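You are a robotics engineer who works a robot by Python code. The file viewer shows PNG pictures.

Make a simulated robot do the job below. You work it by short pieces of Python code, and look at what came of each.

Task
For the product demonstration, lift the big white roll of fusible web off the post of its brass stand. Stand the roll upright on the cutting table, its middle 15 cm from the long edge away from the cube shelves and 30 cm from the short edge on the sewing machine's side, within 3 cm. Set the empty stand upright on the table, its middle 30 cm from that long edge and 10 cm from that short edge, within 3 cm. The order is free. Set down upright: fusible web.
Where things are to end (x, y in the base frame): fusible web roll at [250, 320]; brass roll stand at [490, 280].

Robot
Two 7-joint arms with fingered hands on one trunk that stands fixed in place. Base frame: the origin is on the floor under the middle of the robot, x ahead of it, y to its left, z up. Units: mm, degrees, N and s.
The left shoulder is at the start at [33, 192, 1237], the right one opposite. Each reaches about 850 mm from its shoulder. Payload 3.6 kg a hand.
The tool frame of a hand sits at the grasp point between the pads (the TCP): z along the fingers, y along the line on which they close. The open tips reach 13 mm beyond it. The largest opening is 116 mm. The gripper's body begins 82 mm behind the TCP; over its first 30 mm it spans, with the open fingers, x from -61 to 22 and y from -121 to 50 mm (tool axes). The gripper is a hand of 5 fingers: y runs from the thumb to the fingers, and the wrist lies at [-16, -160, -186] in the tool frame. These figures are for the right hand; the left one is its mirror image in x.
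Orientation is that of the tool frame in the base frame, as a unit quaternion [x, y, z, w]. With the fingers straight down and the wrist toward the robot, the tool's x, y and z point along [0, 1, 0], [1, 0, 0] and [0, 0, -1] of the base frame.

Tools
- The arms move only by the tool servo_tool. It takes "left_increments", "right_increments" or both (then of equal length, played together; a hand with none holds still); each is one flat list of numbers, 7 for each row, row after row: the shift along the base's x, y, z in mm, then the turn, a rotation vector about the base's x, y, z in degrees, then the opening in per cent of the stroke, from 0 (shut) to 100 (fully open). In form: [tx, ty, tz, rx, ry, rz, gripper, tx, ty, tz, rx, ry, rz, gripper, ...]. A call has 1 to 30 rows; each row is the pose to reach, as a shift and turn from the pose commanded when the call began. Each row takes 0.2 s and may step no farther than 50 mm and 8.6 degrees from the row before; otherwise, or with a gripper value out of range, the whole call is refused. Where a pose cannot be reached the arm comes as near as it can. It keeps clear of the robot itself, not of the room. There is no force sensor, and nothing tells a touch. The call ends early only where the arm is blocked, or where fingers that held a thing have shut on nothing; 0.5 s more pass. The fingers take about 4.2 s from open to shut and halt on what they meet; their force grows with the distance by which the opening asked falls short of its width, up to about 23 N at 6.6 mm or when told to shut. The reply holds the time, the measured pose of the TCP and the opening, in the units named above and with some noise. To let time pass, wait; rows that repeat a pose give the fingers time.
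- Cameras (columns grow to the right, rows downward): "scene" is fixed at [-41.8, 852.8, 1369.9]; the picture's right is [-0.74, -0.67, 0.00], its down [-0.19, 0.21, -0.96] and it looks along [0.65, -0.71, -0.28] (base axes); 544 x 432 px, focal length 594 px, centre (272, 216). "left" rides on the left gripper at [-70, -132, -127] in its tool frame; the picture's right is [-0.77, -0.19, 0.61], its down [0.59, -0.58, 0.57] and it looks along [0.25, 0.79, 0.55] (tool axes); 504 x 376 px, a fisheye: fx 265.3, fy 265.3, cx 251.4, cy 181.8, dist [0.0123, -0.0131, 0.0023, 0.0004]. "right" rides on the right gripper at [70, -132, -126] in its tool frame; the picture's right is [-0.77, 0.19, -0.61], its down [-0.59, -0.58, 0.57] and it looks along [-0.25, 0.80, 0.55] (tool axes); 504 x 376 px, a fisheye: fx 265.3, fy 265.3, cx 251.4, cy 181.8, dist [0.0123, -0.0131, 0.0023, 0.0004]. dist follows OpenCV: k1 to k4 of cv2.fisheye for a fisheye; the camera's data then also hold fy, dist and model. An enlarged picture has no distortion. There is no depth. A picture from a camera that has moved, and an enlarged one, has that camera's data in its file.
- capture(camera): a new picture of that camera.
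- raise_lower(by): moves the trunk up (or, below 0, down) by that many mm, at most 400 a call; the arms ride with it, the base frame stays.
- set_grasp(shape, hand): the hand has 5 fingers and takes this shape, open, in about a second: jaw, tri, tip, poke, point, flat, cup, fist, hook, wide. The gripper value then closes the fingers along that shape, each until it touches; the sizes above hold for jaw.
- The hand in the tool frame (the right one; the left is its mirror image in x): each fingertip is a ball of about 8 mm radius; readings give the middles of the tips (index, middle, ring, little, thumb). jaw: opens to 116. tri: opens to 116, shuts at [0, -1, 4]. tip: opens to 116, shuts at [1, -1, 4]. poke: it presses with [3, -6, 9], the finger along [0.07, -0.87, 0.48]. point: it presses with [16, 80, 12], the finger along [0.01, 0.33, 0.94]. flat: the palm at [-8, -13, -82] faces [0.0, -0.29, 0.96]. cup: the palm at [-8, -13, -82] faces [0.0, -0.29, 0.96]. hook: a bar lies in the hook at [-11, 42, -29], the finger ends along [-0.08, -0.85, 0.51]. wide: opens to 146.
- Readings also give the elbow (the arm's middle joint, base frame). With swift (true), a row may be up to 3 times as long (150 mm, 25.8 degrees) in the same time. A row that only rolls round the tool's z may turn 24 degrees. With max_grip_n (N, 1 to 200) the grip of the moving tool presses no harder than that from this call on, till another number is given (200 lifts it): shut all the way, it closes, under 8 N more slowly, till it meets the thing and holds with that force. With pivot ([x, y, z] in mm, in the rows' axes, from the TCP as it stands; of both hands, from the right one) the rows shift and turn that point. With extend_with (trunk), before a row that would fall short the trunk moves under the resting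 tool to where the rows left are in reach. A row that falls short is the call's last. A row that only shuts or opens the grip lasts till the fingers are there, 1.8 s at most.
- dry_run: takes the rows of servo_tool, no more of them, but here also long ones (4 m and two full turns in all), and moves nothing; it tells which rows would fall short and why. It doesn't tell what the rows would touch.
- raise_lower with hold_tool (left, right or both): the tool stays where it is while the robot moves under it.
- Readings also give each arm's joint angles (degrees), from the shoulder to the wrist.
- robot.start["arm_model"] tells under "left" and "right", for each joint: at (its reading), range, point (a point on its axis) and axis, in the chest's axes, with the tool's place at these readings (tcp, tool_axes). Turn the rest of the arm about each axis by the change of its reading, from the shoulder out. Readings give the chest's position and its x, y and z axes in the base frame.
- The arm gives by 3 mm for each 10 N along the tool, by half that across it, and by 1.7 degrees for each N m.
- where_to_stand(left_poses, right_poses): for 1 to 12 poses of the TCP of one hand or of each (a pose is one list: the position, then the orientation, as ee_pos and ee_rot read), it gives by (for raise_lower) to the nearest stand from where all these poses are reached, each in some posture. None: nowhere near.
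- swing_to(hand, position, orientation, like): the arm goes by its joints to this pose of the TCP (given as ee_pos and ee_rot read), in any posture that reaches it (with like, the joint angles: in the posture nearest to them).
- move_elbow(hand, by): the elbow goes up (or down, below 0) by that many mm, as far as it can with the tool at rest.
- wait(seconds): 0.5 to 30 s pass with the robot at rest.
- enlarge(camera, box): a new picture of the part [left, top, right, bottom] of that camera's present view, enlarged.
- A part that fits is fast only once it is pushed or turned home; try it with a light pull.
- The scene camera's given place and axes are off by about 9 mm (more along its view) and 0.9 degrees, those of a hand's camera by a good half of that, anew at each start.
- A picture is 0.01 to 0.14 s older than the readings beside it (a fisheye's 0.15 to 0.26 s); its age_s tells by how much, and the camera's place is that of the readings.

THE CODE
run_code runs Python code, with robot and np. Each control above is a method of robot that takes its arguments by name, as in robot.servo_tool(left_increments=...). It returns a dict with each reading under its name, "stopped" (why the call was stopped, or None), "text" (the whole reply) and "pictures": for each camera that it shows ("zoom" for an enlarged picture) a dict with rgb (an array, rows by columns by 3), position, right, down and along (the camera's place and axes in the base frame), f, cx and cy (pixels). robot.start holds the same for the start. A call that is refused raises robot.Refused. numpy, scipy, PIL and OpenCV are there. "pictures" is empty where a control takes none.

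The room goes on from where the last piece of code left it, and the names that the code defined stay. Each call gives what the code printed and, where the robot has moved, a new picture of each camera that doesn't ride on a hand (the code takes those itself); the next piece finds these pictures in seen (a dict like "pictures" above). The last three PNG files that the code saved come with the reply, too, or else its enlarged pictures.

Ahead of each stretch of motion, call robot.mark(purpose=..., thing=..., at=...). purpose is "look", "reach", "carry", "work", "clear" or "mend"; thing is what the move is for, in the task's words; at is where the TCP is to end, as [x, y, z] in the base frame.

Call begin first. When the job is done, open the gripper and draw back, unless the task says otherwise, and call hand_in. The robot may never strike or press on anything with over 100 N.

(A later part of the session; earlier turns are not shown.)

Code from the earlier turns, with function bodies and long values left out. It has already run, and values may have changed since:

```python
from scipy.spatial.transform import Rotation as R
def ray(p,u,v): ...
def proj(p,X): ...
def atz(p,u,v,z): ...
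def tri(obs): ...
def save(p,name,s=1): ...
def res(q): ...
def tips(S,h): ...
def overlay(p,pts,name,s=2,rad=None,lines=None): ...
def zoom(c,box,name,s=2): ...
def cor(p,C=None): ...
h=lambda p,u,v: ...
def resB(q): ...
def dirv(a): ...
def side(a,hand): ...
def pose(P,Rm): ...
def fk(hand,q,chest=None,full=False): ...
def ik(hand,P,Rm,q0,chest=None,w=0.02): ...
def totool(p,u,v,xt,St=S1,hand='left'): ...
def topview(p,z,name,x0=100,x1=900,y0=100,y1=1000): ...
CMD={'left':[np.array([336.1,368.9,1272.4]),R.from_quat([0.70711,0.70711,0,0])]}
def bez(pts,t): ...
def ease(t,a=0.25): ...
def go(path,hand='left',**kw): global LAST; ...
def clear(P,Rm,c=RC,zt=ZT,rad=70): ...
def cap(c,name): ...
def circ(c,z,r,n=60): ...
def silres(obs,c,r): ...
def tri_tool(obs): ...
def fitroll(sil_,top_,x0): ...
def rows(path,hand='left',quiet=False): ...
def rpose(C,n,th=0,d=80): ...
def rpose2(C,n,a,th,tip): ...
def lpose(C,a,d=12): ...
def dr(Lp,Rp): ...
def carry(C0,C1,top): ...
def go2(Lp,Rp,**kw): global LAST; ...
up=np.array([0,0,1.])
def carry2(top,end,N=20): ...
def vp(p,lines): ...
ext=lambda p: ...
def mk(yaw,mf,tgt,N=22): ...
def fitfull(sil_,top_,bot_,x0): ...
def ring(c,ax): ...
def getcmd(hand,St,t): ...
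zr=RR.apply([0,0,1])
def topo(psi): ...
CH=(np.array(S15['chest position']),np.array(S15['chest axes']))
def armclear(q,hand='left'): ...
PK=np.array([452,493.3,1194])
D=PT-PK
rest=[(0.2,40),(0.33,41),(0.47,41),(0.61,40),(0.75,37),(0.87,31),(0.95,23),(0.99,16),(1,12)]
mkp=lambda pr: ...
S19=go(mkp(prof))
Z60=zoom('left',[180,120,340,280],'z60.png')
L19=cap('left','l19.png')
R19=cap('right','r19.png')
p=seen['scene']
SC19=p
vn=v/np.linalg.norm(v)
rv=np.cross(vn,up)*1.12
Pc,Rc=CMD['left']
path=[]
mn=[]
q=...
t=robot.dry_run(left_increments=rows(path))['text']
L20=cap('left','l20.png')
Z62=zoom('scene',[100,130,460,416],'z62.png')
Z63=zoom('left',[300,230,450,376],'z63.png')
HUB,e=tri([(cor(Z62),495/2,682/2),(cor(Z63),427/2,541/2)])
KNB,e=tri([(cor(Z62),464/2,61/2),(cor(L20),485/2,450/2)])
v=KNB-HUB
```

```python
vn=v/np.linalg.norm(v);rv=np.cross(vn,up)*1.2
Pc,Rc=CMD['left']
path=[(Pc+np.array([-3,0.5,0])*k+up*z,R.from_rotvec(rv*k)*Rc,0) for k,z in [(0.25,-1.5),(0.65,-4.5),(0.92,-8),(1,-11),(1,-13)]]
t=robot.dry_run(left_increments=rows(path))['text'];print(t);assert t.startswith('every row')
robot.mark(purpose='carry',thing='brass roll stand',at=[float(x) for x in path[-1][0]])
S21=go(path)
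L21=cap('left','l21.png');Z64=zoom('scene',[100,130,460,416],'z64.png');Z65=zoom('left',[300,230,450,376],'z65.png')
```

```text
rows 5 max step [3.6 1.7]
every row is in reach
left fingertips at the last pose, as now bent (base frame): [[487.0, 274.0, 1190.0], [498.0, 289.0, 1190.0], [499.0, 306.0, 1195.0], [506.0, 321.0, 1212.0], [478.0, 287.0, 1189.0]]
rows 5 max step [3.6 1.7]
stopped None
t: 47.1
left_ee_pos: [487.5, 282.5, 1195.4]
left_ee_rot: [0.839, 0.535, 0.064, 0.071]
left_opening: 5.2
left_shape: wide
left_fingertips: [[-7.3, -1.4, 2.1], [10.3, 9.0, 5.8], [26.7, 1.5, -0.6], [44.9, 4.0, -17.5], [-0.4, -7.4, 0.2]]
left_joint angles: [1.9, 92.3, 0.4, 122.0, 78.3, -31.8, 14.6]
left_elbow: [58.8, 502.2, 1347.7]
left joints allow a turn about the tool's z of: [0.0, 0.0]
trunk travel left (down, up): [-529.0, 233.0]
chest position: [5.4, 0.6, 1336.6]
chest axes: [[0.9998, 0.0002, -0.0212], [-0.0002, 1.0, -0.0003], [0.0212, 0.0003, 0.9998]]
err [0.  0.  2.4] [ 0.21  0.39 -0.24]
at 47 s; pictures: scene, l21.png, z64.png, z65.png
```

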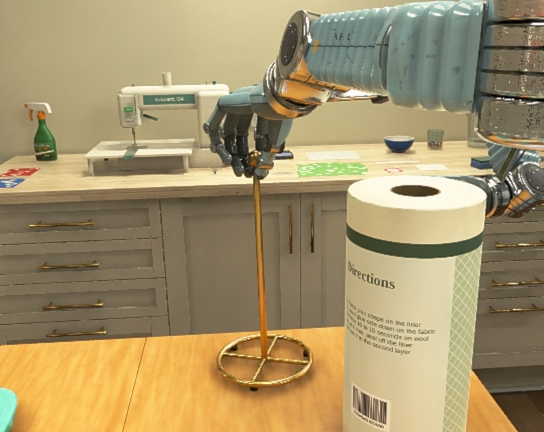

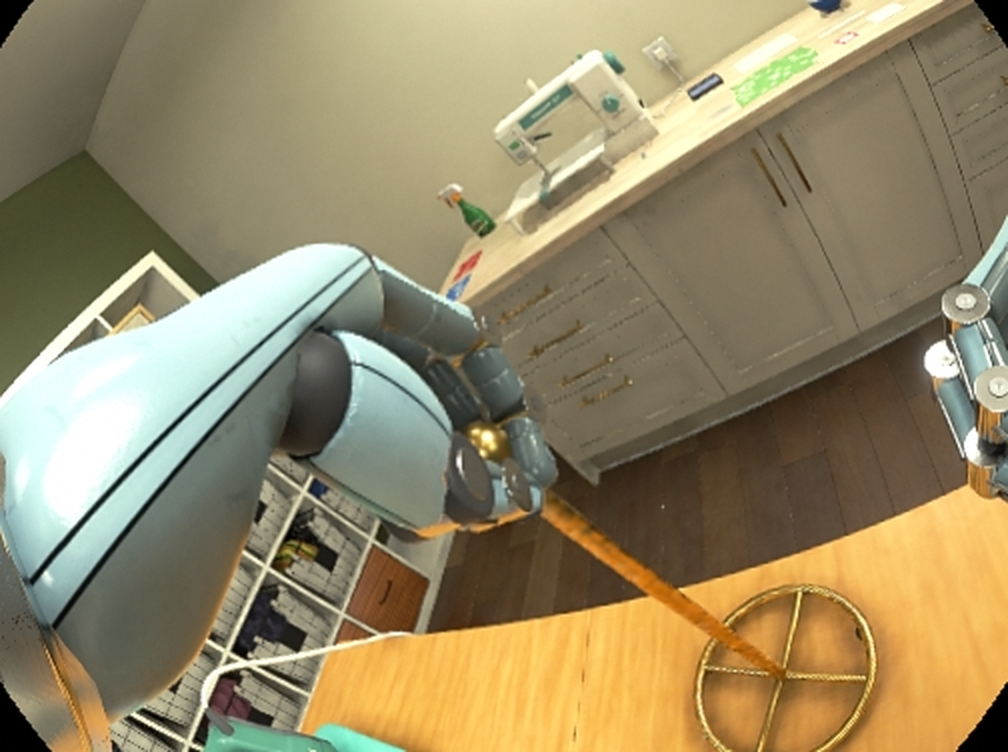

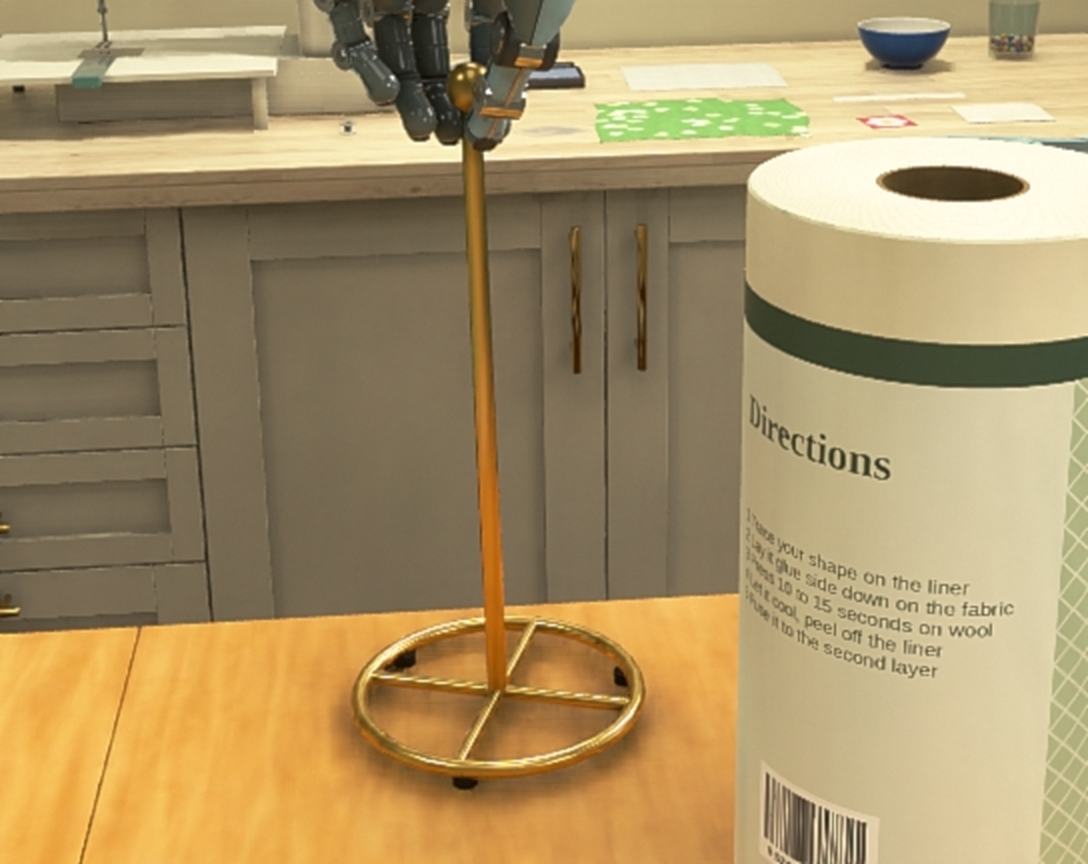

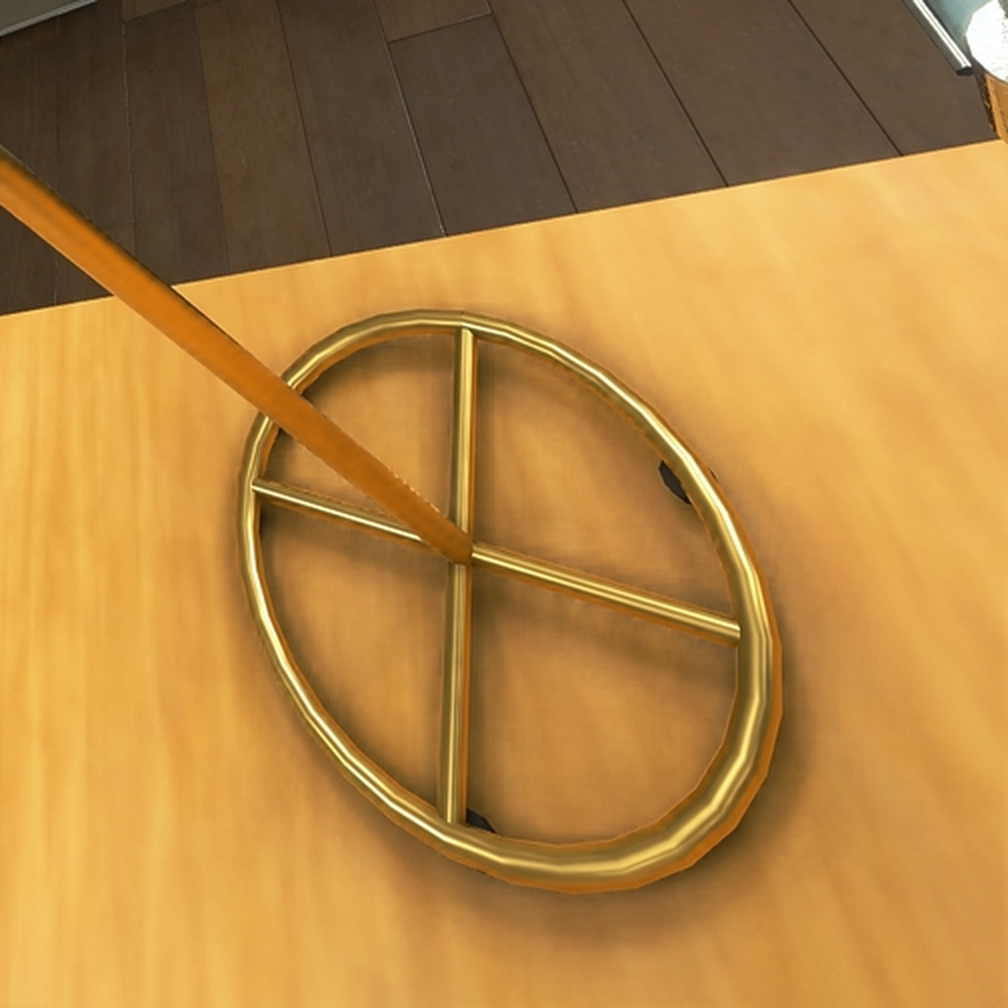

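```python
HUB,e=tri([(cor(Z64),497/2,690/2),(cor(Z65),461/2,551/2)]);print(HUB,e)
KNB,e=tri([(cor(Z64),470/2,86/2),(cor(L21),485/2,444/2)]);print(KNB,e)
v=KNB-HUB;print(np.degrees(np.arctan(v[:2]/v[2])))
assert np.linalg.norm(HUB[:2]-[490,280])<15 and np.linalg.norm(v[:2])<14
Pc,Rc=CMD['left'];c=np.r_[-v[:2]*0.6,0]
Lp=[(Pc+c*0.6,Rc,5),(Pc+c,Rc,12),(Pc+c,Rc,34)]
for d,g in [([0,0,12],40),([0,0,38],48),([-3,5,70],58),([-12,18,100],70),([-22,32,120],85),([-27,40,128],100)]: Lp.append((Pc+c+np.array(d),Rc,g))
Pr,Rr=CMD['right']
Rp=[(Pr-zr*s,Rr,g) for s,g in [(0,46),(0,54),(0,76),(3,82),(10,88),(19,94),(28,100),(35,100),(38,100)]]
t=dr(Lp,Rp);print(t);assert t.startswith('every row')
robot.mark(purpose='clear',thing='brass roll stand',at=[float(x) for x in Lp[-1][0]])
S22=go2(Lp,Rp)
L22=cap('left','l22.png');Z66=zoom('scene',[170,135,544,432],'z66.png');Z67=zoom('right',[60,160,420,376],'z67.png')
```

```text
[488.23 279.02 908.41] [np.float64(0.2851339617888256), np.float64(0.2851339617888515)]
[ 492.07  282.01 1209.76] [np.float64(0.6410289000191998), np.float64(0.6410289000192062)]
[0.73 0.57]
every row is in reach
rows 9 max step [33.9  0. ]
rows 9 max step [9. 0.]
stopped None
t: 50.3
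left_ee_pos: [458.5, 321.4, 1321.4]
left_ee_rot: [0.84, 0.534, 0.064, 0.073]
left_opening: 143.7
left_shape: wide
left_fingertips: [[-9.4, 80.9, -4.9], [9.7, 80.0, -3.5], [28.3, 82.1, -9.1], [44.2, 76.2, -30.1], [0.4, -80.1, -3.1]]
left_joint angles: [-5.7, 90.5, 33.4, 115.6, 99.7, -54.6, 1.4]
left_elbow: [43.9, 504.7, 1354.9]
right_ee_pos: [334.5, 144.0, 1146.1]
right_ee_rot: [0.375, 0.599, 0.377, -0.599]
right_opening: 115.8
right_shape: jaw
right_fingertips: [[9.0, 66.3, 4.9], [-9.8, 65.3, 4.6], [-28.1, 66.5, 0.1], [-44.1, 66.0, -19.7], [0.0, -66.2, 3.4]]
right_joint angles: [87.1, 37.1, -127.2, 124.8, -66.0, -63.4, -129.4]
right_elbow: [344.4, -278.7, 1339.1]
left joints allow a turn about the tool's z of: [80.0, -110.0]
right joints allow a turn about the tool's z of: [170.0, -110.0]
trunk travel left (down, up): [-529.0, 233.0]
chest position: [5.7, 0.8, 1336.5]
chest axes: [[0.9998, 0.0001, -0.0214], [-0.0001, 1.0, -0.0005], [0.0214, 0.0005, 0.9998]]
left err base [0.31 0.69 0.4 ] tool [ 0.77  0.06 -0.37] rot tool [ 0.24 -0.16  0.4 ]
right err base [0.16 0.99 0.1 ] tool [0.1  0.58 0.82] rot tool [-0.23  0.09 -0.14]
at 50 s; pictures: scene, l22.png, z66.png, z67.png
```

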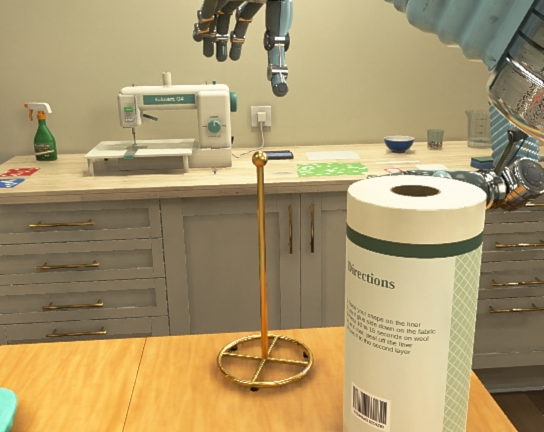

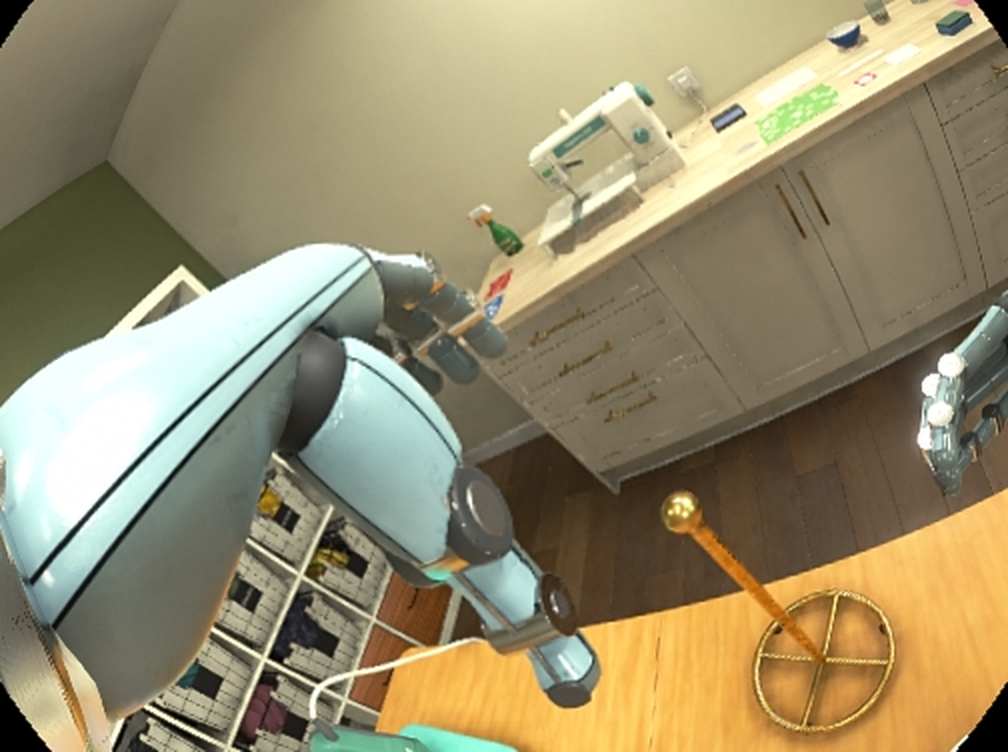

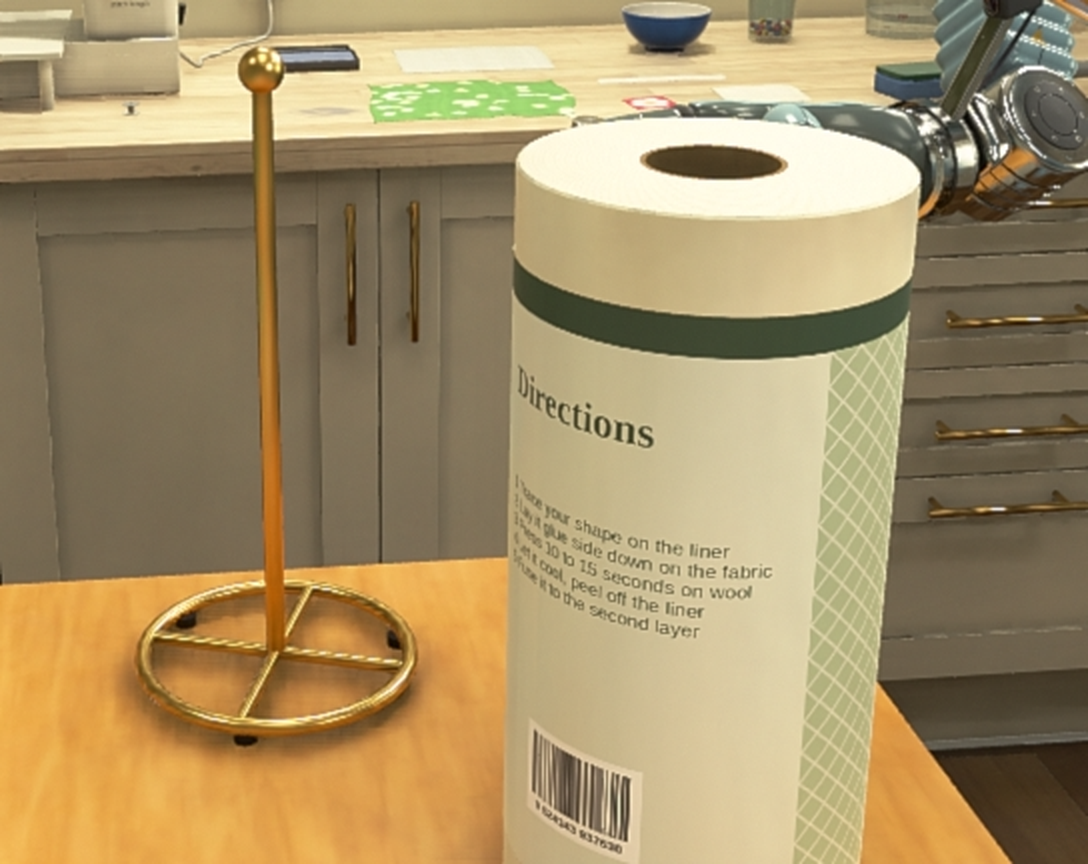

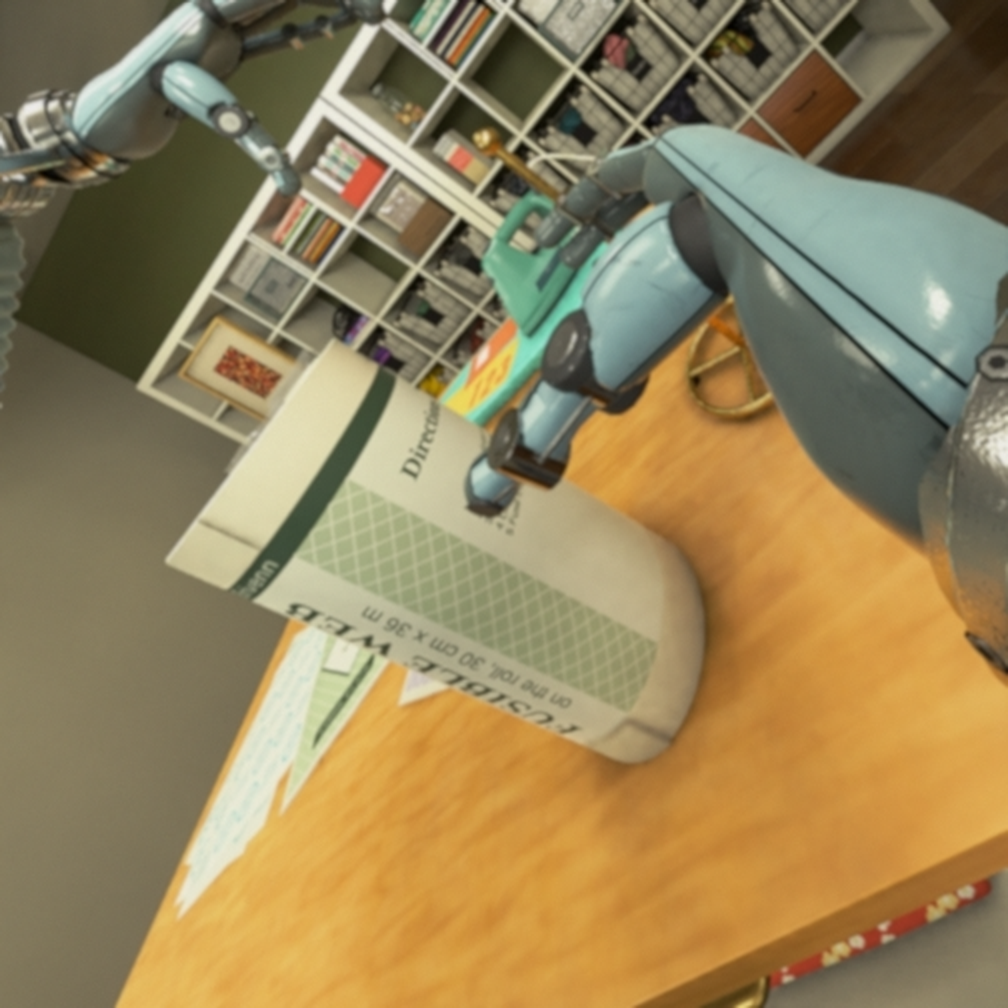

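```python
HUB,e=tri([(cor(Z66),275/2,651/2),(cor(L22),824/2,659/2)]);KNB,e2=tri([(cor(Z66),261/2,70/2),(cor(L22),682/2,512/2)])
RO=atz(cor(Z66),714/2,161/2,1210.3)
for n,X,T_ in (('hub',HUB,[490,280]),('knob',KNB,[490,280]),('roll',RO,[250,320])):
    print(n,X,'off',round(np.linalg.norm(X[:2]-T_),1),'long edge',round((X[0]+X[1]-354)/2**.5),'short edge',round((354-X[0]+X[1])/2**.5))
```

```text
hub [486.93 278.55 907.59] off 3.4 long edge 291 short edge 103
knob [ 486.59  279.78 1208.82] off 3.4 long edge 292 short edge 104
roll [ 241.33  312.55 1210.3 ] off 11.4 long edge 141 short edge 301
at 50 s; pictures: none, as the robot has not moved
```

Request:
hand_in()

```text
Handed in.
```

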